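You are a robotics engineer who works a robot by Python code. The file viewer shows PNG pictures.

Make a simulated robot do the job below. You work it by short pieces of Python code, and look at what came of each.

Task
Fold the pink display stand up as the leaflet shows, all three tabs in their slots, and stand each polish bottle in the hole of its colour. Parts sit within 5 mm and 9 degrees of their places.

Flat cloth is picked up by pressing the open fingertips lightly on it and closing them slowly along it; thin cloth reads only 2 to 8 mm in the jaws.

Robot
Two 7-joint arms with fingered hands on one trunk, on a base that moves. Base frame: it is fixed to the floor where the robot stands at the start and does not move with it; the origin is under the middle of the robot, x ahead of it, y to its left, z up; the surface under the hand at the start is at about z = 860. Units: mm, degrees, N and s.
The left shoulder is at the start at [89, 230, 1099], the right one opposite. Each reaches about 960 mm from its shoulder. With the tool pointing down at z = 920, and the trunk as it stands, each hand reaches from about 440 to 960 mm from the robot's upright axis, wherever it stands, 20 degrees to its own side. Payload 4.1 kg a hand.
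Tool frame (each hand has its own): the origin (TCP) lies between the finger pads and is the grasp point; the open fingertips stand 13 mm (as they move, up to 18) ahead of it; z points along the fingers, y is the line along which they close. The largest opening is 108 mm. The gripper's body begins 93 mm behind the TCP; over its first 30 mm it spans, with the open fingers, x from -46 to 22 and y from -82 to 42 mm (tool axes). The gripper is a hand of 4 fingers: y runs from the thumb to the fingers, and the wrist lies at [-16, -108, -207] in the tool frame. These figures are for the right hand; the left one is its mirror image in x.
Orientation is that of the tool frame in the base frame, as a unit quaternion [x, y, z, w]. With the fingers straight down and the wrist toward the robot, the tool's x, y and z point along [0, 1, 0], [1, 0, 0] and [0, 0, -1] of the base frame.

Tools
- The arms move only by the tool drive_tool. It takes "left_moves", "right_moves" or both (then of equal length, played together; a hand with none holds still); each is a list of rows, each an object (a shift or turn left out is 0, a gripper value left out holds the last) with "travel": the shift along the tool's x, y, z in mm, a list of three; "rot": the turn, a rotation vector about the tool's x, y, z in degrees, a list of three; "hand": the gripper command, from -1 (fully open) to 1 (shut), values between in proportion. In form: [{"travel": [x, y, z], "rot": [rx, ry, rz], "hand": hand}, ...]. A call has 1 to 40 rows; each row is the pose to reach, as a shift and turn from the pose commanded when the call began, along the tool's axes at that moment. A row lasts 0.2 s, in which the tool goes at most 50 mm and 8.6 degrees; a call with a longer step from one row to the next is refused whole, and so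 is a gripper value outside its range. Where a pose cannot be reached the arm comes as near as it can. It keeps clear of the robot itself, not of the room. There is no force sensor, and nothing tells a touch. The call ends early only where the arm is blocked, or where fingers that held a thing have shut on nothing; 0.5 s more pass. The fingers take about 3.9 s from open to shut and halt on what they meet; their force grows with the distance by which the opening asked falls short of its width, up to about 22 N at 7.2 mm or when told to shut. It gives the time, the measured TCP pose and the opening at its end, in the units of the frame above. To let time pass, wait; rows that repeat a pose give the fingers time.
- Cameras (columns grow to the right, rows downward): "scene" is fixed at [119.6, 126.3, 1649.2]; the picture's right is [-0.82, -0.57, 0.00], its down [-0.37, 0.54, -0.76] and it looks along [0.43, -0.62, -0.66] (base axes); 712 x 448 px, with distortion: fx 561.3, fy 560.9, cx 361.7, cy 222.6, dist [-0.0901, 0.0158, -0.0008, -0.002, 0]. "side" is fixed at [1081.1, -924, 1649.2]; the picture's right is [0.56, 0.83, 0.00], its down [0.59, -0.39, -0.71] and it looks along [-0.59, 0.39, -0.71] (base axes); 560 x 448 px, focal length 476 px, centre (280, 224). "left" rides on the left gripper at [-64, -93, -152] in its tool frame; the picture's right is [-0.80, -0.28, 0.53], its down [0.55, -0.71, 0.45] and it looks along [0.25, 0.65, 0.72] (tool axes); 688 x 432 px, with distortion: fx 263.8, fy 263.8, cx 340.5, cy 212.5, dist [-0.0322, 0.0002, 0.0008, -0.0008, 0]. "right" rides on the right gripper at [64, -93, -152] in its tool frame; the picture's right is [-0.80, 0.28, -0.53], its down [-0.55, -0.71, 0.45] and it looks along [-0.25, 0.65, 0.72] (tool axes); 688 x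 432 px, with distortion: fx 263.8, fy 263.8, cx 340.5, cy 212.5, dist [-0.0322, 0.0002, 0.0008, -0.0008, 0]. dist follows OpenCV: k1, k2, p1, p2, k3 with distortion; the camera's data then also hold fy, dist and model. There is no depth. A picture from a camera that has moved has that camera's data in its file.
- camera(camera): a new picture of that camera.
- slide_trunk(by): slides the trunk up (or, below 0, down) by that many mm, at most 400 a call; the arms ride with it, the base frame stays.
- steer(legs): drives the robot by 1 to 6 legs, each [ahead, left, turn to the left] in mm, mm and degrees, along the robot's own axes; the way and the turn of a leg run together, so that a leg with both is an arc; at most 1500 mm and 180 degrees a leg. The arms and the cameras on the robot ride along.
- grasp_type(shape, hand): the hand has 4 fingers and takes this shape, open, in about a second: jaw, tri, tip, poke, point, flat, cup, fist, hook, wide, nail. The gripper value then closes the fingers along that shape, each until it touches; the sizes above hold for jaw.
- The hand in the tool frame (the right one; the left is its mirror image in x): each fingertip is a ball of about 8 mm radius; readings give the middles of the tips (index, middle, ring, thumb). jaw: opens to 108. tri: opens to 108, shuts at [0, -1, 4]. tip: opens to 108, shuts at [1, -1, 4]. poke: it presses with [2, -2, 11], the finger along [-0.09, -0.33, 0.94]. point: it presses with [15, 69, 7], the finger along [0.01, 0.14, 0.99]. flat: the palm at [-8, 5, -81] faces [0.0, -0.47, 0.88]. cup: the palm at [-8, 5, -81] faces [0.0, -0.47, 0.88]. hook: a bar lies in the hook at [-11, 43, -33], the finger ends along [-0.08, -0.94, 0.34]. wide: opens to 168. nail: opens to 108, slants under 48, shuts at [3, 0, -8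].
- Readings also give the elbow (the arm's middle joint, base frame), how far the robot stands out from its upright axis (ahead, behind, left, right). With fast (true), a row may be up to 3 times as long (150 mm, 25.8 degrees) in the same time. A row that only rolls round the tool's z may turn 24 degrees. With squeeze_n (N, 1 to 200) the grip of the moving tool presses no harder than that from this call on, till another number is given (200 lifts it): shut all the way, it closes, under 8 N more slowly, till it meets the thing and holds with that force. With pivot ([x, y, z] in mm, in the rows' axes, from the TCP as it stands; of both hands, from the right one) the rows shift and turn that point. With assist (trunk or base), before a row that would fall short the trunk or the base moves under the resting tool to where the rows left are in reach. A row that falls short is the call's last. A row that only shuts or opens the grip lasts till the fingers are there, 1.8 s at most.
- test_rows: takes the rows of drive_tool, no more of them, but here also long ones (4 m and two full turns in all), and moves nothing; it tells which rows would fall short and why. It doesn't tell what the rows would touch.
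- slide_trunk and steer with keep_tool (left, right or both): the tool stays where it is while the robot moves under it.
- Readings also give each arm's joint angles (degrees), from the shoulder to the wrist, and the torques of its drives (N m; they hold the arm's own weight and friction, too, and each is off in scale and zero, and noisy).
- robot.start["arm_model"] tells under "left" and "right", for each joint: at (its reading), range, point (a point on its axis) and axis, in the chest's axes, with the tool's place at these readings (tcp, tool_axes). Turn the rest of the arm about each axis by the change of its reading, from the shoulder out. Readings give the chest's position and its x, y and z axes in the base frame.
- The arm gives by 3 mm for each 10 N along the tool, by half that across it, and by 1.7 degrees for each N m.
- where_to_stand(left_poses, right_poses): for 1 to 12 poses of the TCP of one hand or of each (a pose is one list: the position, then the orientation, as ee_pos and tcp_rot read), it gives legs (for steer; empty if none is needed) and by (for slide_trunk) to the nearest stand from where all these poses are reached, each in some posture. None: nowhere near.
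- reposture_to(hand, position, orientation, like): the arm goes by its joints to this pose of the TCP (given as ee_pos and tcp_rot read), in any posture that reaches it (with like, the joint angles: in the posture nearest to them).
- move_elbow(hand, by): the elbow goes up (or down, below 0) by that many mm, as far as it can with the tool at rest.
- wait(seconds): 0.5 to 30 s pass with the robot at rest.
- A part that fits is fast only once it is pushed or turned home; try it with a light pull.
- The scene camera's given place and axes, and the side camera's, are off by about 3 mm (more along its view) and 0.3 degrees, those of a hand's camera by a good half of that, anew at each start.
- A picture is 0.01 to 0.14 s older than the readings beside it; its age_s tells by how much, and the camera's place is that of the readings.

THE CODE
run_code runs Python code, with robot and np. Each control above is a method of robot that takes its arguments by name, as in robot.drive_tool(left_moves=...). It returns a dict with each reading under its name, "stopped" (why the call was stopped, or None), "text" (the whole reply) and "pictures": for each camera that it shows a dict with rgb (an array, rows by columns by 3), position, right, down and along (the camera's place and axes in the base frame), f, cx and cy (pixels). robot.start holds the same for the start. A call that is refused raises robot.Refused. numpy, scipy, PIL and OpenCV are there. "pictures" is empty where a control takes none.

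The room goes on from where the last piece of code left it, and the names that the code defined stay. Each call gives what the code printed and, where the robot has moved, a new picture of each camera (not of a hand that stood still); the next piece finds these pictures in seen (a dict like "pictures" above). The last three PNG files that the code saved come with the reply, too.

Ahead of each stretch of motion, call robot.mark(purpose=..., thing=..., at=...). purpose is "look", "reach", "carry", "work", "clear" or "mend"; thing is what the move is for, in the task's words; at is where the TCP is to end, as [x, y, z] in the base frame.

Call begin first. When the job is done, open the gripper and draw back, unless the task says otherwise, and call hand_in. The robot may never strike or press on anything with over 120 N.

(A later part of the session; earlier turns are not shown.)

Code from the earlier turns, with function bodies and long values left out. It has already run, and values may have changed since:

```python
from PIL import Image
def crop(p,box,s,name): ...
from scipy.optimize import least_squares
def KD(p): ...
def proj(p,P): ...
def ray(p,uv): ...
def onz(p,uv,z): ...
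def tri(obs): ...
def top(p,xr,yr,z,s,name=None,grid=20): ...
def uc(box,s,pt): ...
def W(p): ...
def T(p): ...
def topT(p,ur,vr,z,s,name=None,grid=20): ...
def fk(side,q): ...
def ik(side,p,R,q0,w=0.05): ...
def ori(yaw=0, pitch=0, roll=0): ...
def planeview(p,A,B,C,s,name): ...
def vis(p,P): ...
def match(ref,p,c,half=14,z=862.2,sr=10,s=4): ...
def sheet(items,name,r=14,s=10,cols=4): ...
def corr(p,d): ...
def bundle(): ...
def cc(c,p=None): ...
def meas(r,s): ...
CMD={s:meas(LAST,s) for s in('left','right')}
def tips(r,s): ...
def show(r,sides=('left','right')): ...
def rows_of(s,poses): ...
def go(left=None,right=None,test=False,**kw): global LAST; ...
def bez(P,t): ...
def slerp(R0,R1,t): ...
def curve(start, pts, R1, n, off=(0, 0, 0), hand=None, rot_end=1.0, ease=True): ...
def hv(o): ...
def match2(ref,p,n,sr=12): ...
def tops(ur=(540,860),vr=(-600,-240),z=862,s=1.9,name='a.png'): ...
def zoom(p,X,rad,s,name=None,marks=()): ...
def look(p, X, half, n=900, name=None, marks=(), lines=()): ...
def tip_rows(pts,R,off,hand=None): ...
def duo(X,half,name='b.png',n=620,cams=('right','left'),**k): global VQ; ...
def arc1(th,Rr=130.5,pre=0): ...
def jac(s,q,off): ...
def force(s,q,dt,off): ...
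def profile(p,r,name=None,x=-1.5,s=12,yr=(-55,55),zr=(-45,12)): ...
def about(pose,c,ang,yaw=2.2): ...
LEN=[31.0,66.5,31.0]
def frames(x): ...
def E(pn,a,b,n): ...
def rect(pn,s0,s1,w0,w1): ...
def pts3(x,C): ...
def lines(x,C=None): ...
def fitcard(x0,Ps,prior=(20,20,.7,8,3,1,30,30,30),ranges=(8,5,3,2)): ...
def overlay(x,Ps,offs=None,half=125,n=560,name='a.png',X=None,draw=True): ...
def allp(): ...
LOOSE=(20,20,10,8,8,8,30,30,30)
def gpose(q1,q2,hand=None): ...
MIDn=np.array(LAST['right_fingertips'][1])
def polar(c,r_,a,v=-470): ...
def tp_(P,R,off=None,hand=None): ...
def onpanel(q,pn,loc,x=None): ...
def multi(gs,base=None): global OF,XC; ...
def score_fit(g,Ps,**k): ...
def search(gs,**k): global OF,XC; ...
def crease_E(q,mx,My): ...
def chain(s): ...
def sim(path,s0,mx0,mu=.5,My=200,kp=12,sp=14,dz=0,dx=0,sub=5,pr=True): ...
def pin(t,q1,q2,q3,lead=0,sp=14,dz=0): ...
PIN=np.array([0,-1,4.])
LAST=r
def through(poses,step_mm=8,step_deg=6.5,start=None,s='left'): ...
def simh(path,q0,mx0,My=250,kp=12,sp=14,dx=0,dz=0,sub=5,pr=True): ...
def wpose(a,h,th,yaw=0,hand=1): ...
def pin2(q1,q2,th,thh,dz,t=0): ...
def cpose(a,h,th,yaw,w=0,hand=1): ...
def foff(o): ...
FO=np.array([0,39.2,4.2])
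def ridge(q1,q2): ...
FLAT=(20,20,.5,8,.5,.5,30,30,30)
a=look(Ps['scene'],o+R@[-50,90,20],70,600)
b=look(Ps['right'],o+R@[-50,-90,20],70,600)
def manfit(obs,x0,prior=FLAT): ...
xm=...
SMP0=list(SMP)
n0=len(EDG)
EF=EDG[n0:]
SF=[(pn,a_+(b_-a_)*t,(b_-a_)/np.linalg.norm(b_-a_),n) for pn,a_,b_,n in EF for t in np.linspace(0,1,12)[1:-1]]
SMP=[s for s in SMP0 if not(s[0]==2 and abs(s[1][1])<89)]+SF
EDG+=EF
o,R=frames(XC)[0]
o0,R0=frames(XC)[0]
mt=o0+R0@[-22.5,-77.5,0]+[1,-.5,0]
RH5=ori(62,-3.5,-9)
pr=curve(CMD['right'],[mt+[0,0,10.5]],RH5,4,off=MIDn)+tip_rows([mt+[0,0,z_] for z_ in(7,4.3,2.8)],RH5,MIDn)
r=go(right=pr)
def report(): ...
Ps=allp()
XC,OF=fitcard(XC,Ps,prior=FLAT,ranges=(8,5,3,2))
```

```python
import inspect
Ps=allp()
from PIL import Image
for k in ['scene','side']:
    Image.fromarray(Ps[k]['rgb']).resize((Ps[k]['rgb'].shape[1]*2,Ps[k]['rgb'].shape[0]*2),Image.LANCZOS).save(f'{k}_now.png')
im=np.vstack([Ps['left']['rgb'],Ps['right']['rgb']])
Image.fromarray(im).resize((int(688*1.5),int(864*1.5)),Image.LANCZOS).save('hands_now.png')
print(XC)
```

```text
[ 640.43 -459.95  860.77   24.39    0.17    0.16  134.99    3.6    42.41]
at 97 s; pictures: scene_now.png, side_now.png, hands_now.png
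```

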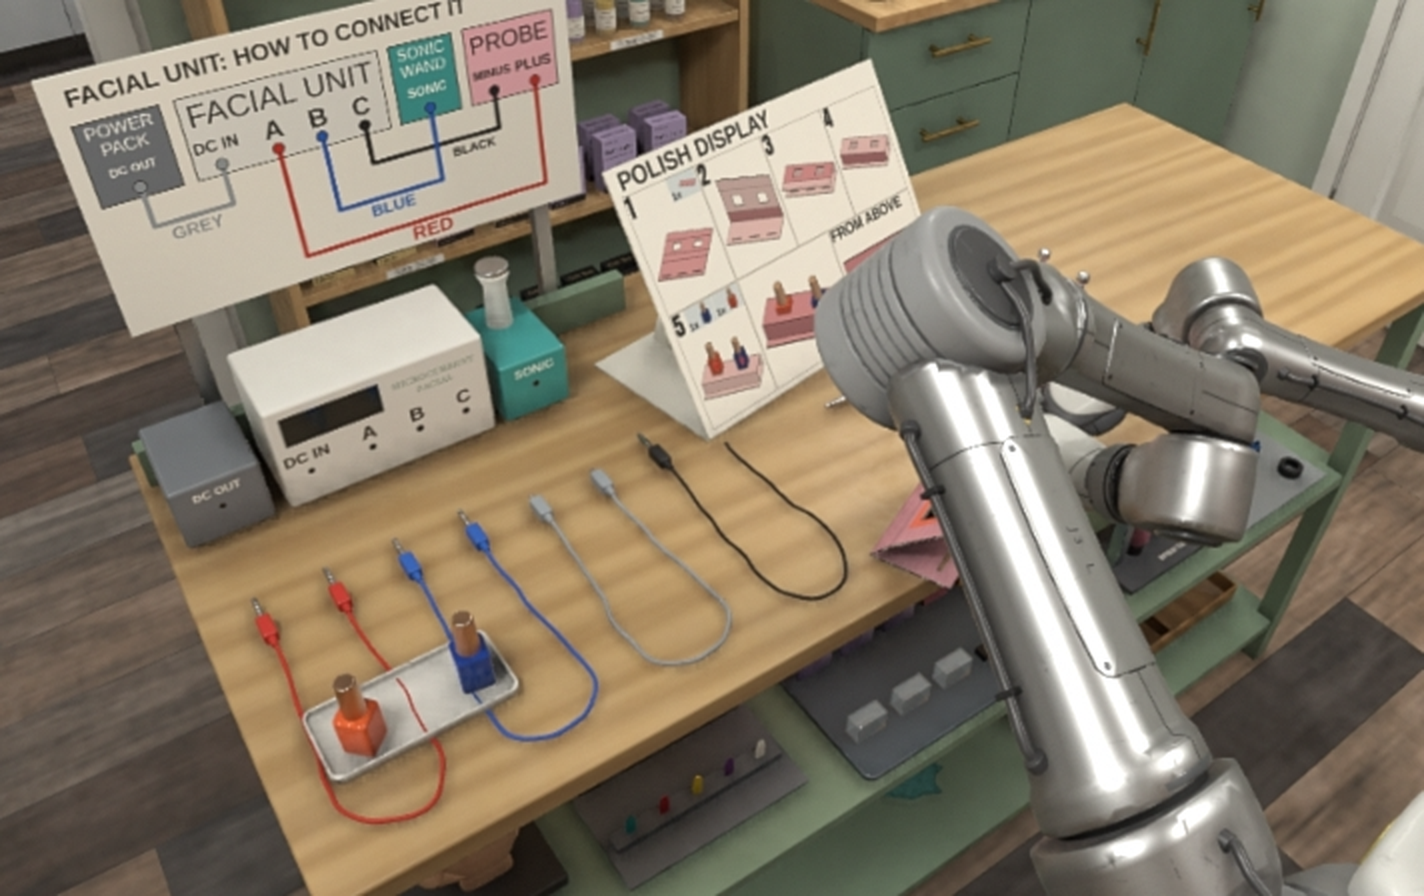

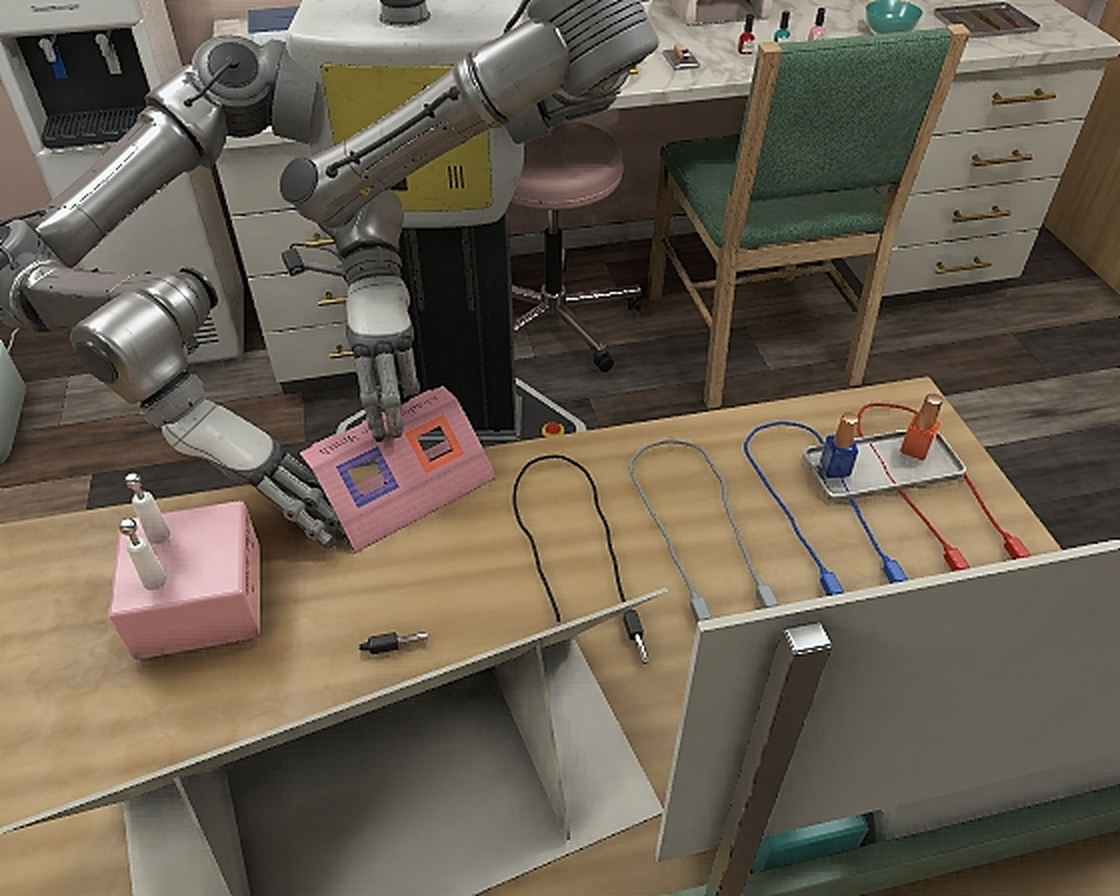

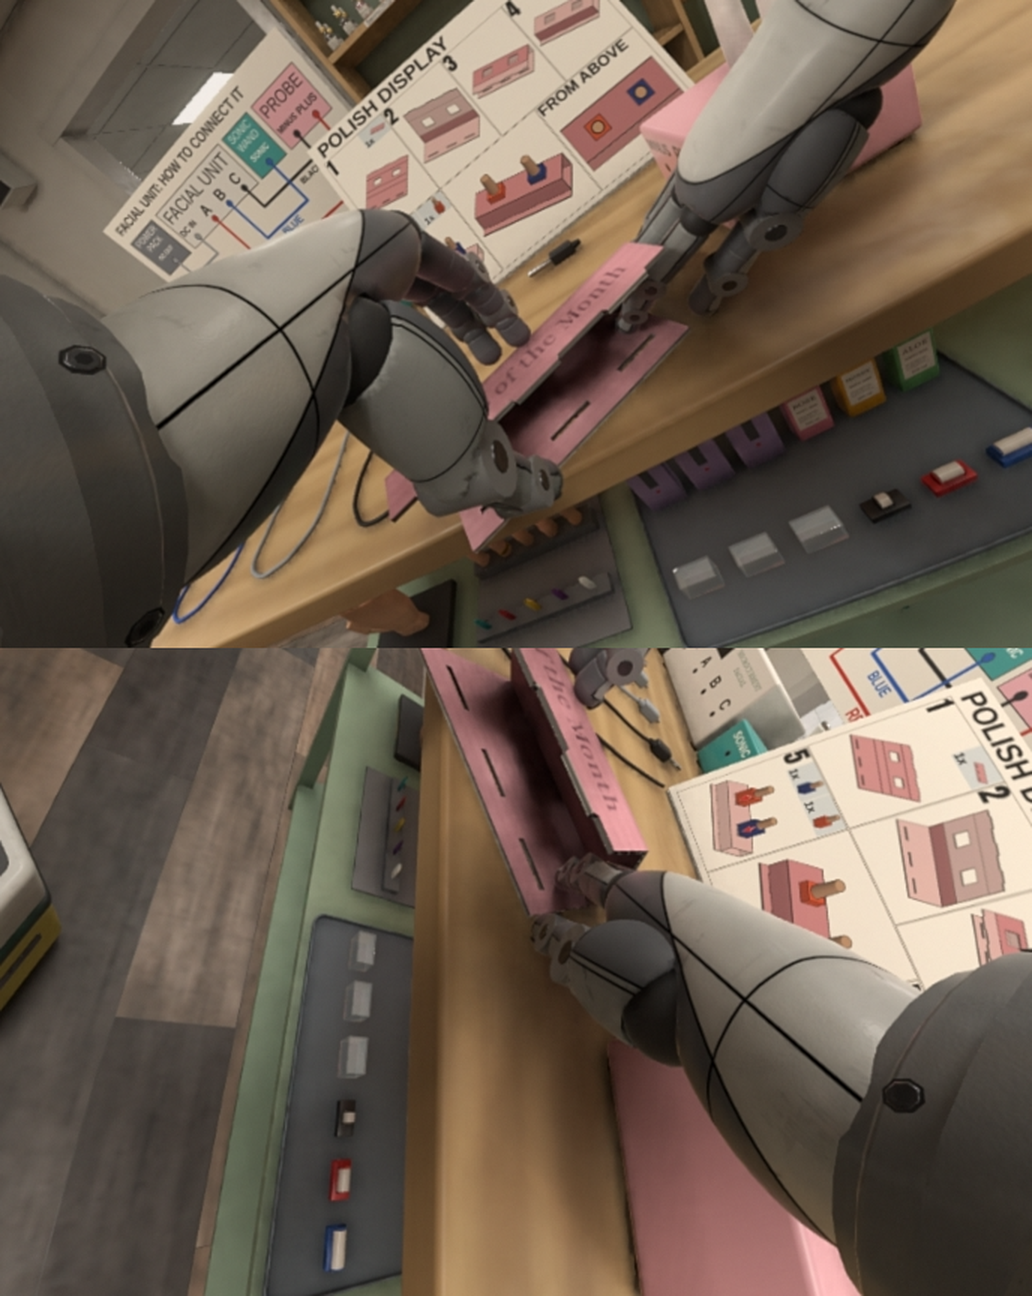

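```python
report()
print(np.array(LAST['right_fingertips']).round(1),np.array(LAST['left_fingertips']).round(1))
print({k:LAST[k] for k in LAST if 'joint' in k or 'torq' in k})
o3,R3=frames(XC)[3]
fc=CMD['left'][0]+CMD['left'][1]@FO
print('fingers in wall frame',(fc-o3)@R3, LEN)
XN=np.array([655,-462,860.5,3,0,0,0,0,90.])
def wallpose(x,q1,q2,psi,s=15,w=0,pitch=None):
    p=onpanel([q1,q2,psi-q1-q2],3,(s,w,0),x);R=ori(x[3],psi-90 if pitch is None else pitch)
    return (p-R@PIN,R,None)
ft=np.array(LAST['right_fingertips'])
for yaw,pitch,roll in[(29,0,0),(29,-3,8),(29,-3,12),(29,-3,-8),(29,-8,14)]:
    R=ori(yaw,pitch,roll);print(yaw,pitch,roll,(((ft-ft[1])@R.T)@frames(XN)[0][1]).round(1).tolist())
RR=ori(29,-3,10)
pr=onpanel([0,0,0],1,(28,-15,9),XN)
for q2,psi in[(15,85),(60,95),(100,110)]:
    go(left=[wallpose(XN,0,q2,psi,pitch=min(psi-90,8))],right=[(pr-RR@MIDn,RR,None)],test=True)
```

```text
right [[-51.2, -72.5, 9.7], [-27.2, -86.4, 9.4], [-21.7, -110.0, 16.7], [-92.1, -101.9, 14.8]]
left [[-71.8, -11.7, 74.5], [-65.0, 6.5, 75.2], [-119.0, 47.5, 117.9], [-130.4, 27.8, 47.4]]
chain [[-84.5, 0.0], [0.0, 0.0], [-21.9, 21.9], [-71.8, 65.9], [-105.3, 65.3]]
[[ 13.1 104.8 -27.1]
 [-12.2 115.4 -23.2]
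 [-35.1 105.1 -26.4]
 [ 14.2  54.2 -30. ]] [[-10.2  37.4   5.1]
 [  9.2  37.    4.1]
 [ 26.2  -7.8 -60.1]
 [  3.9 -37.    4.2]]
{'left_joint angles': [119.4, 31.3, -103.6, 112.2, -121.5, 85.7, -54.4], 'left_joint torques': [17.81, 7.27, 7.98, -2.67, -0.29, 0.49, 0.24], 'right_joint angles': [58.0, 49.1, -45.1, 106.5, 77.6, -70.5, -16.3], 'right_joint torques': [20.1, 7.17, 5.61, 1.16, -0.53, -0.13, -0.2], "right joints allow a turn about the tool's z of": [90.0, -150.0]}
fingers in wall frame [-5.17 -1.01 -9.02] [31.0, 66.5, 31.0]
29 0 0 [[-20.6, 18.1, 3.9], [0.0, 0.0, 0.0], [0.8, -25.1, 3.2], [-66.6, -3.1, 6.8]]
29 -3 8 [[-19.9, 17.6, 7.9], [0.0, 0.0, 0.0], [0.9, -25.3, 0.5], [-65.5, -3.9, 13.6]]
29 -3 12 [[-19.6, 17.1, 9.6], [0.0, 0.0, 0.0], [0.8, -25.3, -1.1], [-65.1, -4.6, 15.3]]
29 -3 -8 [[-20.7, 18.4, 0.9], [0.0, 0.0, 0.0], [0.8, -24.3, 6.9], [-66.7, -2.4, 6.3]]
29 -8 14 [[-18.5, 17.2, 11.3], [0.0, 0.0, 0.0], [0.6, -25.3, -1.0], [-63.4, -4.2, 21.4]]
every row is in reach
left fingertips at the last pose, as now bent (base frame): [[571.0, -717.0, 889.0], [577.0, -699.0, 890.0], [545.0, -670.0, 957.0], [505.0, -681.0, 897.0]]
right fingertips at the last pose, as now bent (base frame): [[454.0, -667.0, 880.0], [469.0, -689.0, 871.0], [462.0, -714.0, 870.0], [405.0, -674.0, 885.0]]
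every row is in reach
left fingertips at the last pose, as now bent (base frame): [[539.0, -707.0, 936.0], [545.0, -689.0, 937.0], [502.0, -656.0, 996.0], [473.0, -671.0, 931.0]]
right fingertips at the last pose, as now bent (base frame): [[454.0, -667.0, 880.0], [469.0, -689.0, 871.0], [462.0, -714.0, 870.0], [405.0, -674.0, 885.0]]
every row is in reach
left fingertips at the last pose, as now bent (base frame): [[492.0, -692.0, 945.0], [498.0, -673.0, 946.0], [453.0, -640.0, 1003.0], [427.0, -656.0, 936.0]]
right fingertips at the last pose, as now bent (base frame): [[454.0, -667.0, 880.0], [469.0, -689.0, 871.0], [462.0, -714.0, 870.0], [405.0, -674.0, 885.0]]
at 97 s; pictures: scene, side
```

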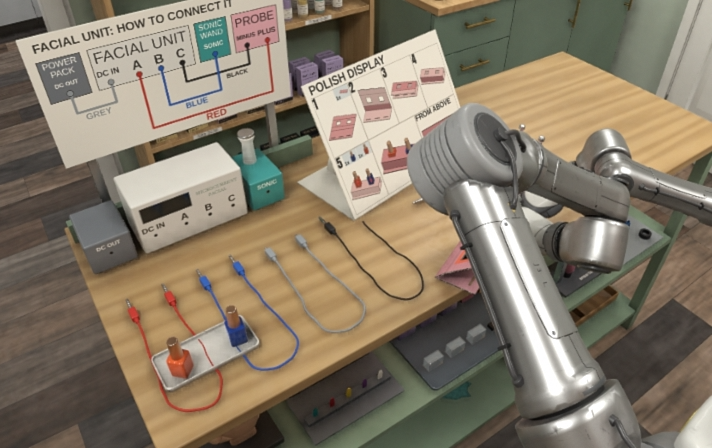

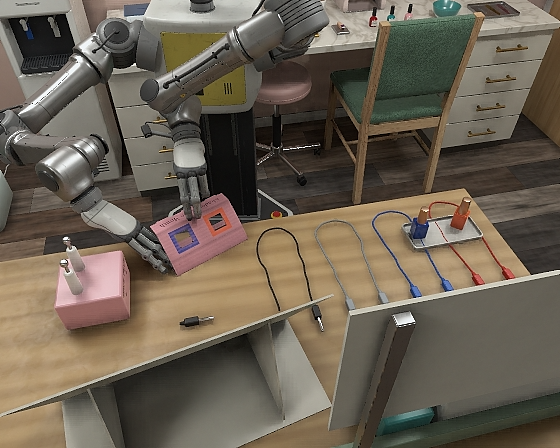

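```python
way=[]
for q1,s,yaw in[(125,-5,6),(112,-5,11),(100,-5,16),(88,-4,20),(76,0,23),(66,8,24.4)]:
    R=ori(yaw,22-4*(135-q1)/70);f=onpanel([q1,3.6*(q1-65)/70,42],3,(s,-1,-9.2),XC);way.append((f-R@FO,R,None))
pe=wallpose(XC,66,0,108,s=15,w=0)
way.append(pe)
rows=through(way,step_mm=14,step_deg=5)
rows=[(p,R,hv(36) if i>=len(rows)-4 else None) for i,(p,R,h) in enumerate(rows)]
print(len(rows),pe[0])
robot.mark(purpose='reach',thing='front wall of the pink display stand',at=W(pe[0]).tolist())
r=go(left=rows)
Ps=allp()
g=XC.copy();g[6:9]=66,0,42
search([g,g+[0,0,0,0,0,0,5,0,0],g+[0,0,0,0,0,0,-5,0,0]],prior=FLAT);report()
```

```text
13 [ 671.92 -445.99  968.32]
t 100.2 stopped None
left tcp [ 671.58 -447.23  967.6 ] err [-0.34 -1.24 -0.72] rot err [ 0.21 -0.16 -0.09] open 36.9
  tips tool [[-8.5, 25.2, 4.5], [8.7, 25.4, 4.0], [26.2, -7.8, -60.1], [1.7, -26.5, 3.4]]
  tips [[698.2, -444.6, 971.2], [691.1, -428.9, 971.8], [637.0, -434.3, 1022.3], [648.9, -455.6, 956.1]]
  q [116.3, 34.4, -104.6, 85.6, -111.1, 86.6, -68.8] tau [22.22, 7.23, 8.68, -3.68, -0.53, 0.53, 0.3] elbow [ 442. -204. 1275.]
[381, 381, 381]
card [ 636.24 -462.07  860.81   24.1    -1.53   -0.13   66.44    7.8    40.54] {'scene': (41, [0.0, 0.3, -0.2]), 'side': (118, [-0.3, -0.1, 0.4]), 'left': (100, [0.4, -0.9, -0.4]), 'right': (122, [1.5, -0.5, -0.5])}

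right [[-44.2, -71.7, 7.4], [-20.6, -85.3, 7.6], [-14.9, -109.1, 15.2], [-85.3, -101.2, 11.1]]
left [[60.7, -9.6, 112.0], [60.7, 7.6, 112.6], [7.7, 24.7, 161.8], [11.7, 0.5, 95.6]]
chain [[-84.5, 0.0], [0.0, 0.0], [12.4, 28.4], [30.4, 92.4], [16.4, 122.8]]
at 100 s; pictures: scene, right, left, side, a.png
```

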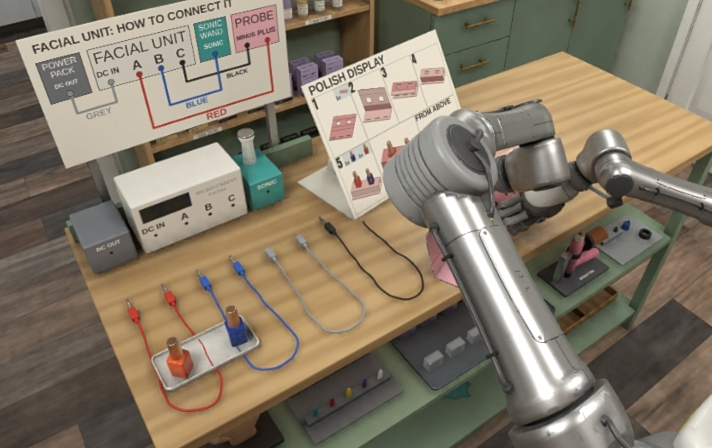

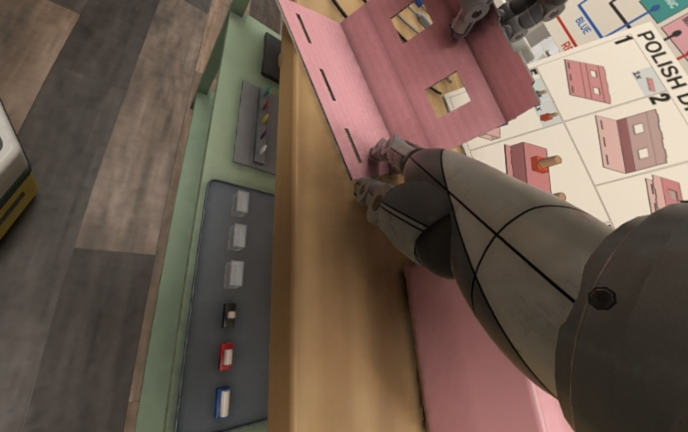

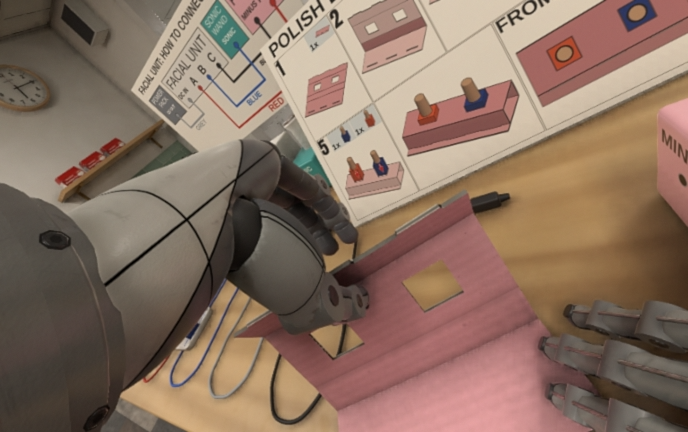

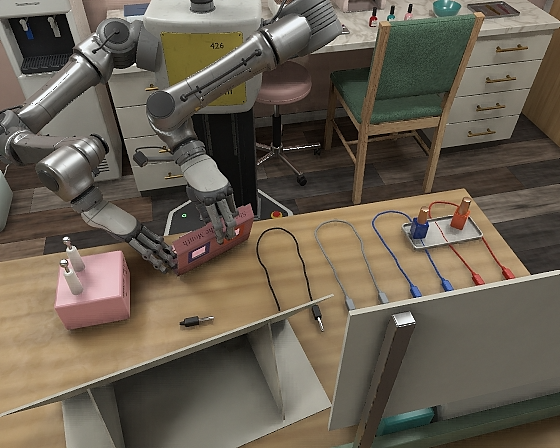

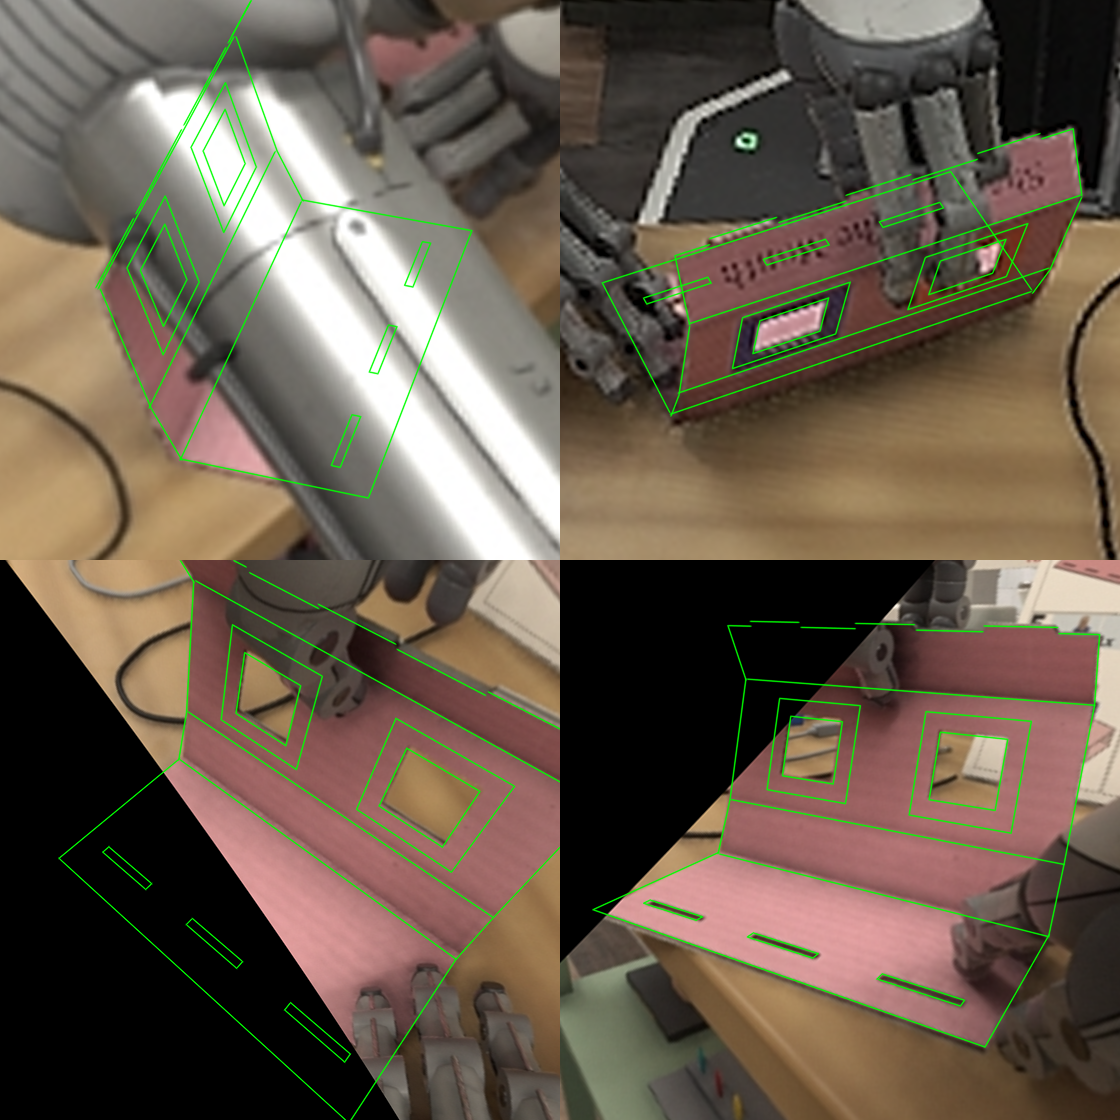

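```python
p=onpanel(XC[6:9],3,(15.5,2,0),XC);R=ori(XC[3],20)
print(p,CMD['left'][0]+CMD['left'][1]@PIN)
rows=curve(CMD['left'],[p],R,3,off=PIN,hand=1.0)
rows+=[rows[-1]]*4
robot.mark(purpose='reach',thing='front wall of the pink display stand',at=W(rows[-1][0]).tolist())
r=go(left=rows,squeeze_n=200)
Ps=allp()
search([XC],prior=FLAT);report()
o3,R3=frames(XC)[3];print(((tips(LAST,'left')-o3)@R3).round(1))
```

```text
[ 659.77 -449.08  966.62] [ 672.18 -445.88  964.21]
t 102.1 stopped None
left tcp [ 657.87 -450.03  971.2 ] err [-1.51 -0.77  0.48] rot err [-0.1  -0.18  0.17] open 0.1
  tips tool [[-9.7, 5.7, 4.6], [9.1, 5.8, 4.4], [26.2, -7.8, -60.1], [0.5, -11.5, 4.2]]
  tips [[668.2, -456.0, 968.9], [660.5, -438.9, 969.0], [621.5, -437.5, 1024.9], [649.1, -453.4, 963.3]]
  q [117.4, 33.7, -104.8, 87.9, -111.7, 88.4, -66.1] tau [20.73, 7.38, 8.66, -3.34, -0.01, 0.36, 0.21] elbow [ 436. -212. 1282.]
[373]
card [ 639.42 -461.15  860.5    23.93   -0.53   -0.04   72.82    1.85   42.46] {'scene': (48, [-0.1, 0.3, -0.2]), 'side': (101, [0.1, -0.1, 0.1]), 'left': (104, [-0.1, -0.9, 0.4]), 'right': (120, [-0.1, -0.5, -0.3])}

right [[-47.1, -71.4, 9.1], [-23.2, -85.1, 6.8], [-17.6, -108.8, 16.5], [-88.1, -101.0, 13.3]]
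left [[27.4, -7.1, 108.6], [27.3, 11.7, 108.8], [-8.3, 28.8, 164.3], [11.1, 3.0, 102.9]]
chain [[-84.5, 0.0], [0.0, 0.0], [9.2, 29.6], [26.7, 93.8], [11.4, 123.6]]
[[12.9 -7.1 -7.3]
 [13.1 11.7 -7.3]
 [78.8 28.8 -1. ]
 [15.3  3.   9.8]]
at 102 s; pictures: scene, left, side, a.png
```

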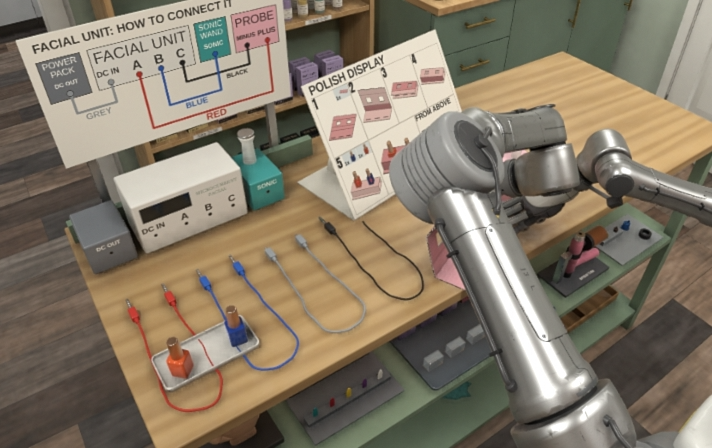

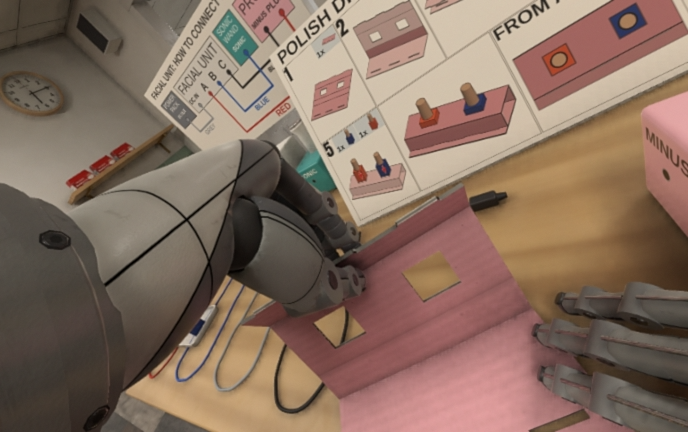

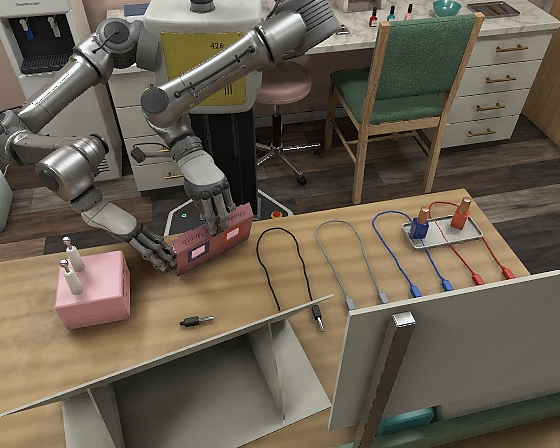

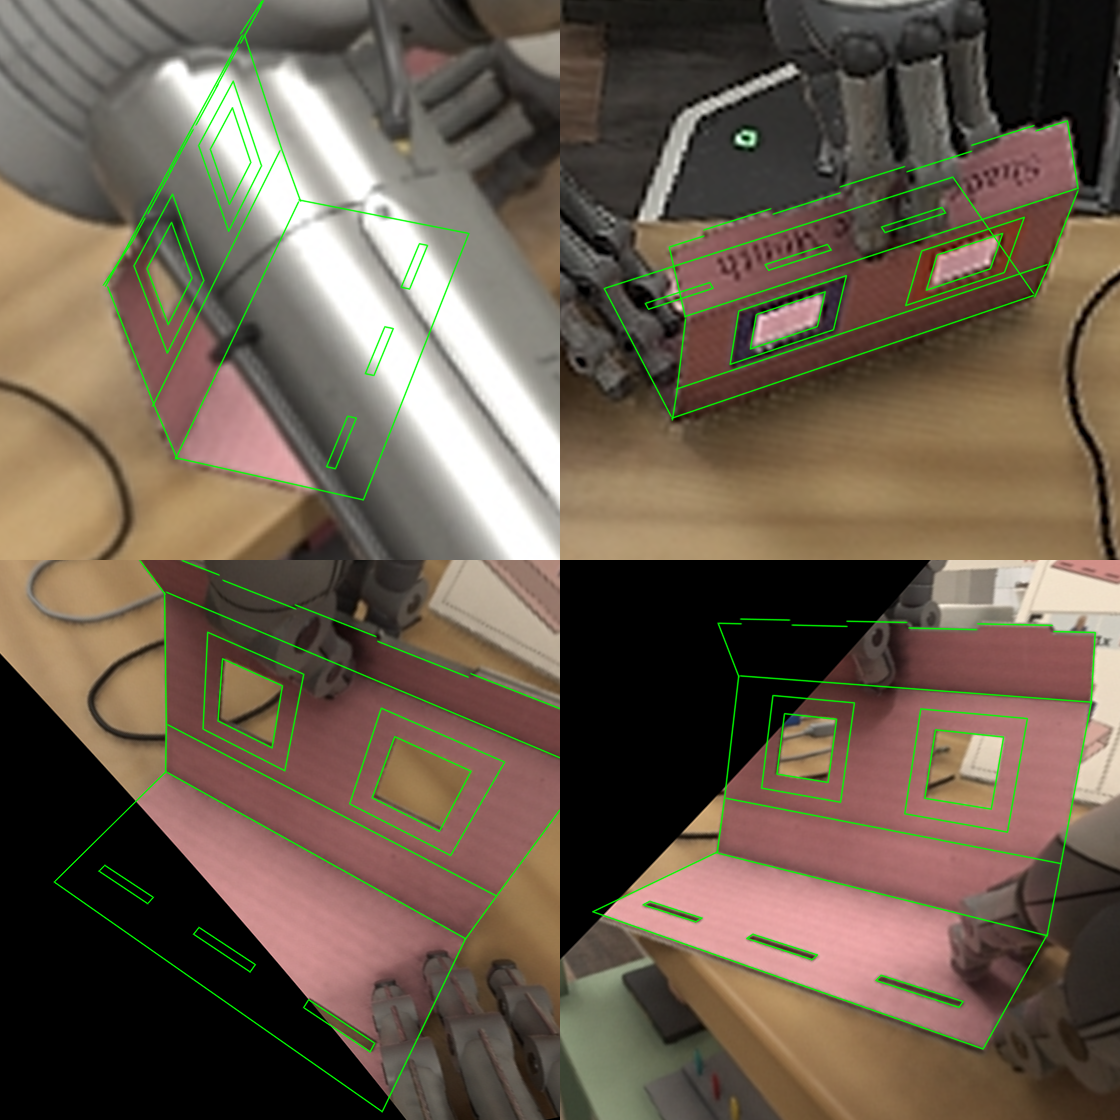

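```python
def sm(x): x=np.clip(x,0,1);return x*x*(3-2*x)
def lpose(x,q1,q2,pitch,dz=0):
    th=q1+q2;psi=(96.6+pitch+.31*(th+42))/1.31
    p=onpanel([q1,q2,psi-th],3,(14,2.5,0),x)+[0,0,dz];R=ori(x[3],pitch)
    return (p-R@PIN,R,None)
X0=XC.copy();X0[4:6]=0
d0=CMD['left'][0]-lpose(X0,73.6,0,20)[0];print('offset',d0)
XN=np.array([655,-462,860.5,3,0,0,0,0,90.])
N=24;Lr=[];Rr=[]
tip0=(CMD['right'][0]+CMD['right'][1]@MIDn-X0[:3])@frames(X0)[0][1];print(tip0)
for i in range(1,N+1):
    A=sm((i-1.5)/13);x=X0+(XN-X0)*A
    th=np.interp(i,[0,3,8,12,16,21,23,24],[73.6,73.6,66,56,40,20,15,14])
    p,R,_=lpose(x,th,0,20-32*(73.6-th)/59.6);Lr.append((p+d0*(1-A),R,None))
    B=sm((i-1.5)/11);C=sm((i-10)/14)
    loc=np.array([tip0[0]+(-12-tip0[0])*B+35*C,tip0[1]+(-8-tip0[1])*B,tip0[2]+(15-tip0[2])*min(1,i/2)+5*C+3*np.sin(np.pi*C)])
    Rt=ori(x[3]+(62-X0[3])*(1-B)+26*B,-3.5-4.5*B,-9+21*sm((i-3)/12))
    Rr.append((onpanel([0,0,0],0,loc,x)-Rt@MIDn,Rt,None))
    camL=p+R@np.array([-64,-93,-152]);ax=[Rr[-1][0]+Rt@(np.array([-10,0,-100])*(1-t)+np.array([-16,-108,-207])*t) for t in np.linspace(0,1,6)]
    print(i,round(th),loc.round(1),'n',round(loc[2]*np.cos(np.radians(th))-loc[0]*np.sin(np.radians(th)),1),'cam',round(min(np.linalg.norm(camL-a) for a in ax)))
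r=go(left=Lr,right=Rr,test=True)
```

```text
offset [1.88 1.14 0.04]
[-25.23 -84.68   2.3 ]
1 74 [-25.2 -84.7   8.6] n 26.6 cam 136
2 74 [-25.1 -84.2  15. ] n 28.4 cam 132
3 74 [-24.6 -80.8  15. ] n 27.8 cam 128
4 72 [-23.5 -74.6  15. ] n 27.0 cam 123
5 71 [-22.1 -66.3  15. ] n 25.8 cam 117
6 69 [-20.4 -56.7  15. ] n 24.4 cam 110
7 68 [-18.6 -46.3  15. ] n 22.9 cam 103
8 66 [-16.8 -36.   15. ] n 21.5 cam 97
9 64 [-15.2 -26.3  15. ] n 20.3 cam 94
10 61 [-13.7 -18.1  15. ] n 19.3 cam 94
11 58 [-12.2 -11.9  15.2] n 18.3 cam 95
12 56 [-10.1  -8.5  15.8] n 17.2 cam 97
13 52 [-7.9 -8.  16.7] n 16.5 cam 104
14 48 [-5.1 -8.  17.7] n 15.6 cam 109
15 44 [-1.8 -8.  18.8] n 14.8 cam 113
16 40 [ 1.8 -8.  19.8] n 14.0 cam 117
17 36 [ 5.5 -8.  20.5] n 13.4 cam 121
18 32 [ 9.2 -8.  20.9] n 12.8 cam 125
19 28 [12.8 -8.  20.9] n 12.5 cam 129
20 24 [16.1 -8.  20.8] n 12.4 cam 132
21 20 [18.9 -8.  20.5] n 12.8 cam 135
22 18 [21.1 -8.  20.2] n 13.0 cam 136
23 15 [22.5 -8.  20.1] n 13.6 cam 138
24 14 [23. -8. 20.] n 13.8 cam 139
every row is in reach
left fingertips at the last pose, as now bent (base frame): [[543.0, -705.0, 896.0], [549.0, -687.0, 896.0], [554.0, -670.0, 962.0], [529.0, -691.0, 900.0]]
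right fingertips at the last pose, as now bent (base frame): [[453.0, -659.0, 892.0], [465.0, -681.0, 880.0], [460.0, -706.0, 881.0], [404.0, -666.0, 902.0]]
at 102 s; pictures: scene, side
```

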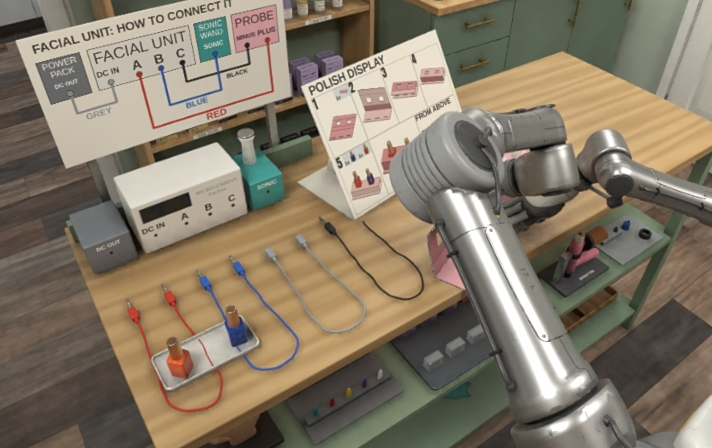

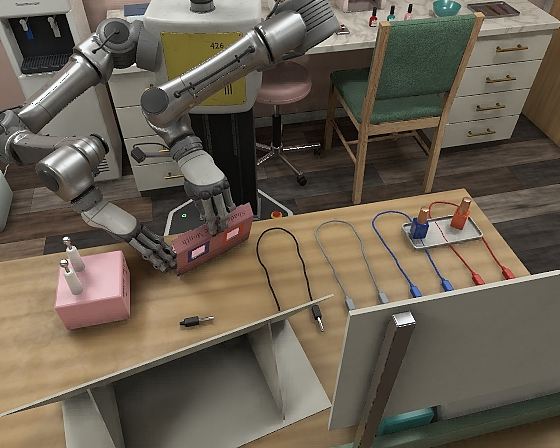

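```python
robot.mark(purpose='work',thing='pink display stand: lay the flap back to fold the middle crease',at=W(Lr[-1][0]).tolist())
r=go(left=Lr,right=Rr)
Ps=allp()
gs=[np.array([655,-462,860.5,3,-ph,0,ph+14,0,62.]) for ph in(22,30,38,46)]
search(gs,prior=LOOSE)
def rep2():
    F=frames(XC);print('right in back wall',((tips(LAST,'right')-F[1][0])@F[1][1]).round(1).tolist());print('left in front wall',((tips(LAST,'left')-F[3][0])@F[3][1]).round(1).tolist())
    print('creases',[f[0].round(1).tolist() for f in F[1:]],'dirs',(XC[4]+np.cumsum(XC[6:9])).round(1))
rep2()
```

```text
t 108.1 stopped None
left tcp [ 753.93 -453.32  901.9 ] err [-0.16  0.98  0.42] rot err [-0.15  0.13 -0.23] open 0.1
  tips tool [[-8.2, 4.8, 5.1], [9.3, 3.7, 4.8], [27.2, -4.2, -70.8], [-0.9, -8.1, 2.9]]
  tips [[757.9, -461.4, 895.9], [756.1, -443.9, 896.4], [763.4, -425.5, 971.9], [745.5, -454.6, 900.8]]
  q [99.0, 34.8, -94.2, 51.3, -88.0, 68.6, -126.3] tau [25.86, 7.3, 8.88, -2.28, 0.51, -0.37, 0.28] elbow [ 481. -182. 1171.]
right tcp [ 568.52 -510.25  878.1 ] err [-0.4   1.2  -0.26] rot err [-0.07 -0.12 -0.13] open 103.6
  tips tool [[13.1, 104.8, -27.1], [-10.8, 115.0, -20.9], [-35.1, 105.1, -26.4], [14.2, 54.2, -30.0]]
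  tips [[659.5, -451.9, 892.6], [677.7, -467.1, 880.3], [681.1, -493.6, 882.0], [615.7, -475.4, 902.6]]
  q [63.1, 36.2, -46.6, 109.2, 68.7, -81.6, 38.6] tau [24.23, 7.39, 7.37, 1.74, -0.8, 0.43, -0.19] elbow [ 302. -834.  971.]
[464, 463, 462, 462]
card [ 660.65 -466.92  860.94    7.03  -31.77    0.03   48.37   -1.49   71.41] {'scene': (67, [-0.2, 0.1, -0.2]), 'side': (131, [-0.1, -0.0, 0.2]), 'left': (113, [2.3, -0.9, 1.6]), 'right': (153, [-0.5, 0.5, -1.7])}

right in back wall [[9.7, 15.1, 30.1], [21.7, -2.2, 13.7], [22.4, -29.0, 15.3], [-31.8, -2.9, 53.0]]
left in front wall [[9.0, -6.3, -2.8], [9.5, 11.2, -3.1], [85.4, 28.6, -7.9], [13.1, 1.8, 9.1]]
creases [[660.6, -466.9, 860.9], [690.1, -463.3, 869.8], [753.9, -455.5, 887.1]] dirs [16.6 15.1 86.5]
at 108 s; pictures: scene, right, left, side, a.png
```

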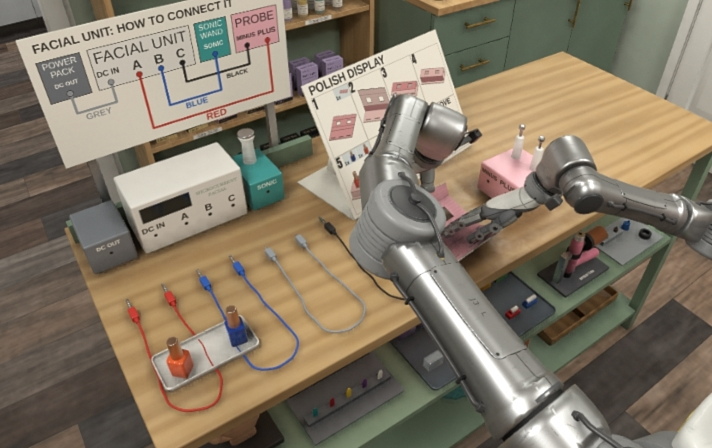

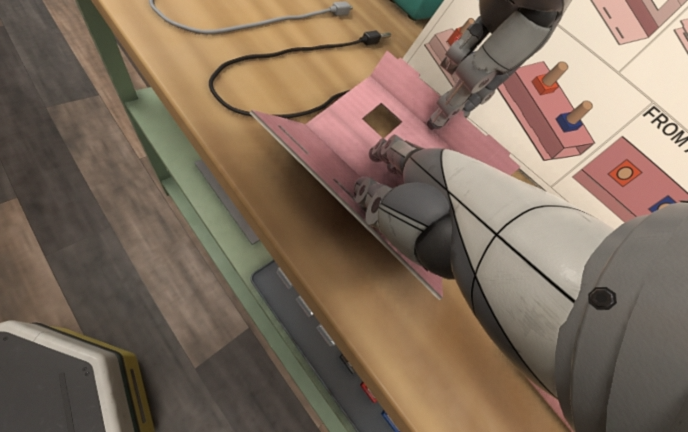

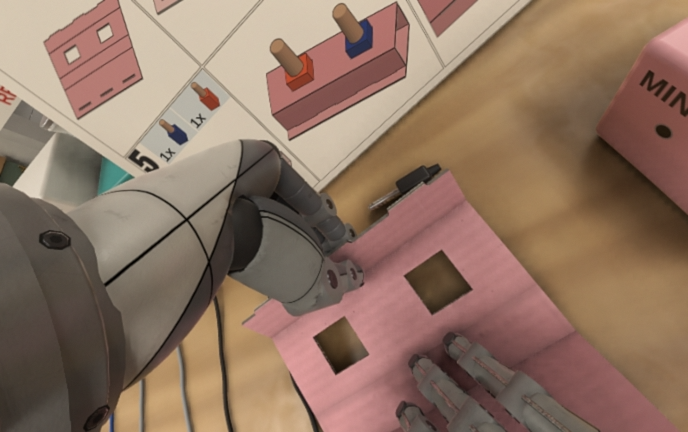

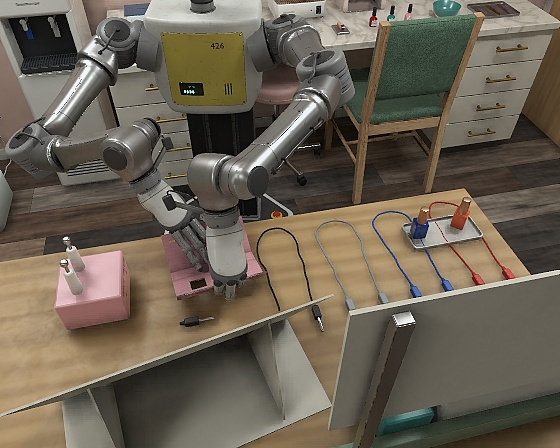

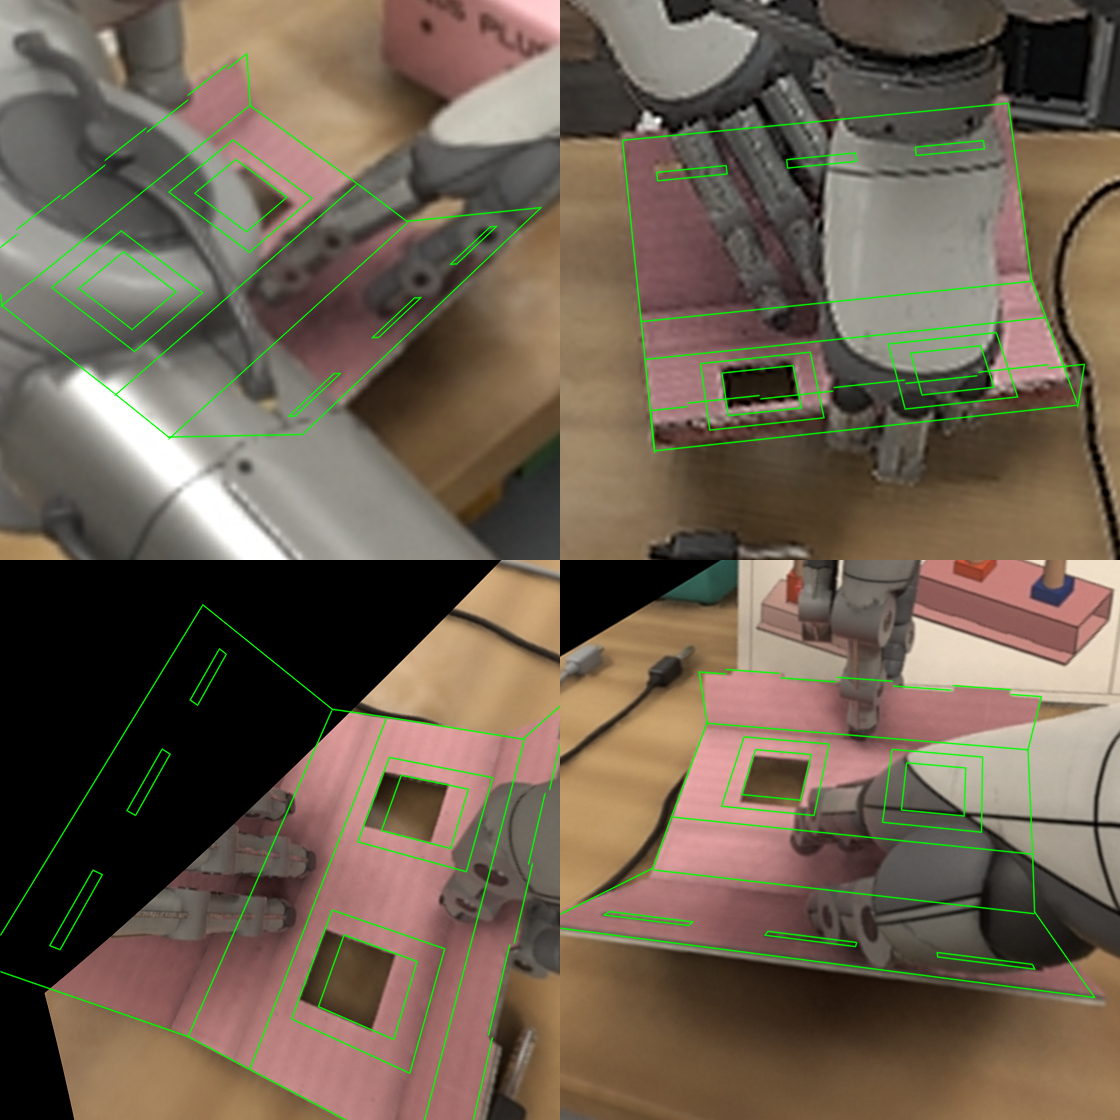

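```python
print(LOOSE,FLAT)
SMP1=SMP;SMP=SMP0
gs=[np.array([u,-465,860.5,y,-32,0,46,0,62.]) for u in(652,656) for y in (3,6)]
search(gs,prior=LOOSE);rep2()
duo(frames(XC)[2][0],110)
```

```text
(20, 20, 10, 8, 8, 8, 30, 30, 30) (20, 20, 0.5, 8, 0.5, 0.5, 30, 30, 30)
[464, 463, 430, 428]
card [ 660.65 -466.88  860.91    6.98  -31.75   -0.02   48.58   -1.77   71.52] {'scene': (68, [-0.2, 0.1, -0.2]), 'side': (131, [-0.1, -0.0, 0.2]), 'left': (112, [2.4, -1.0, 1.7]), 'right': (153, [-0.5, 0.5, -1.7])}

right in back wall [[9.8, 15.0, 30.1], [21.7, -2.3, 13.7], [22.5, -29.0, 15.3], [-31.6, -3.0, 53.1]]
left in front wall [[8.9, -6.4, -2.8], [9.4, 11.2, -3.1], [85.4, 28.6, -8.0], [13.1, 1.8, 9.0]]
creases [[660.6, -466.9, 860.9], [690.1, -463.3, 869.9], [753.8, -455.5, 887.2]] dirs [16.8 15.1 86.6]
at 108 s; pictures: a.png, b.png
```

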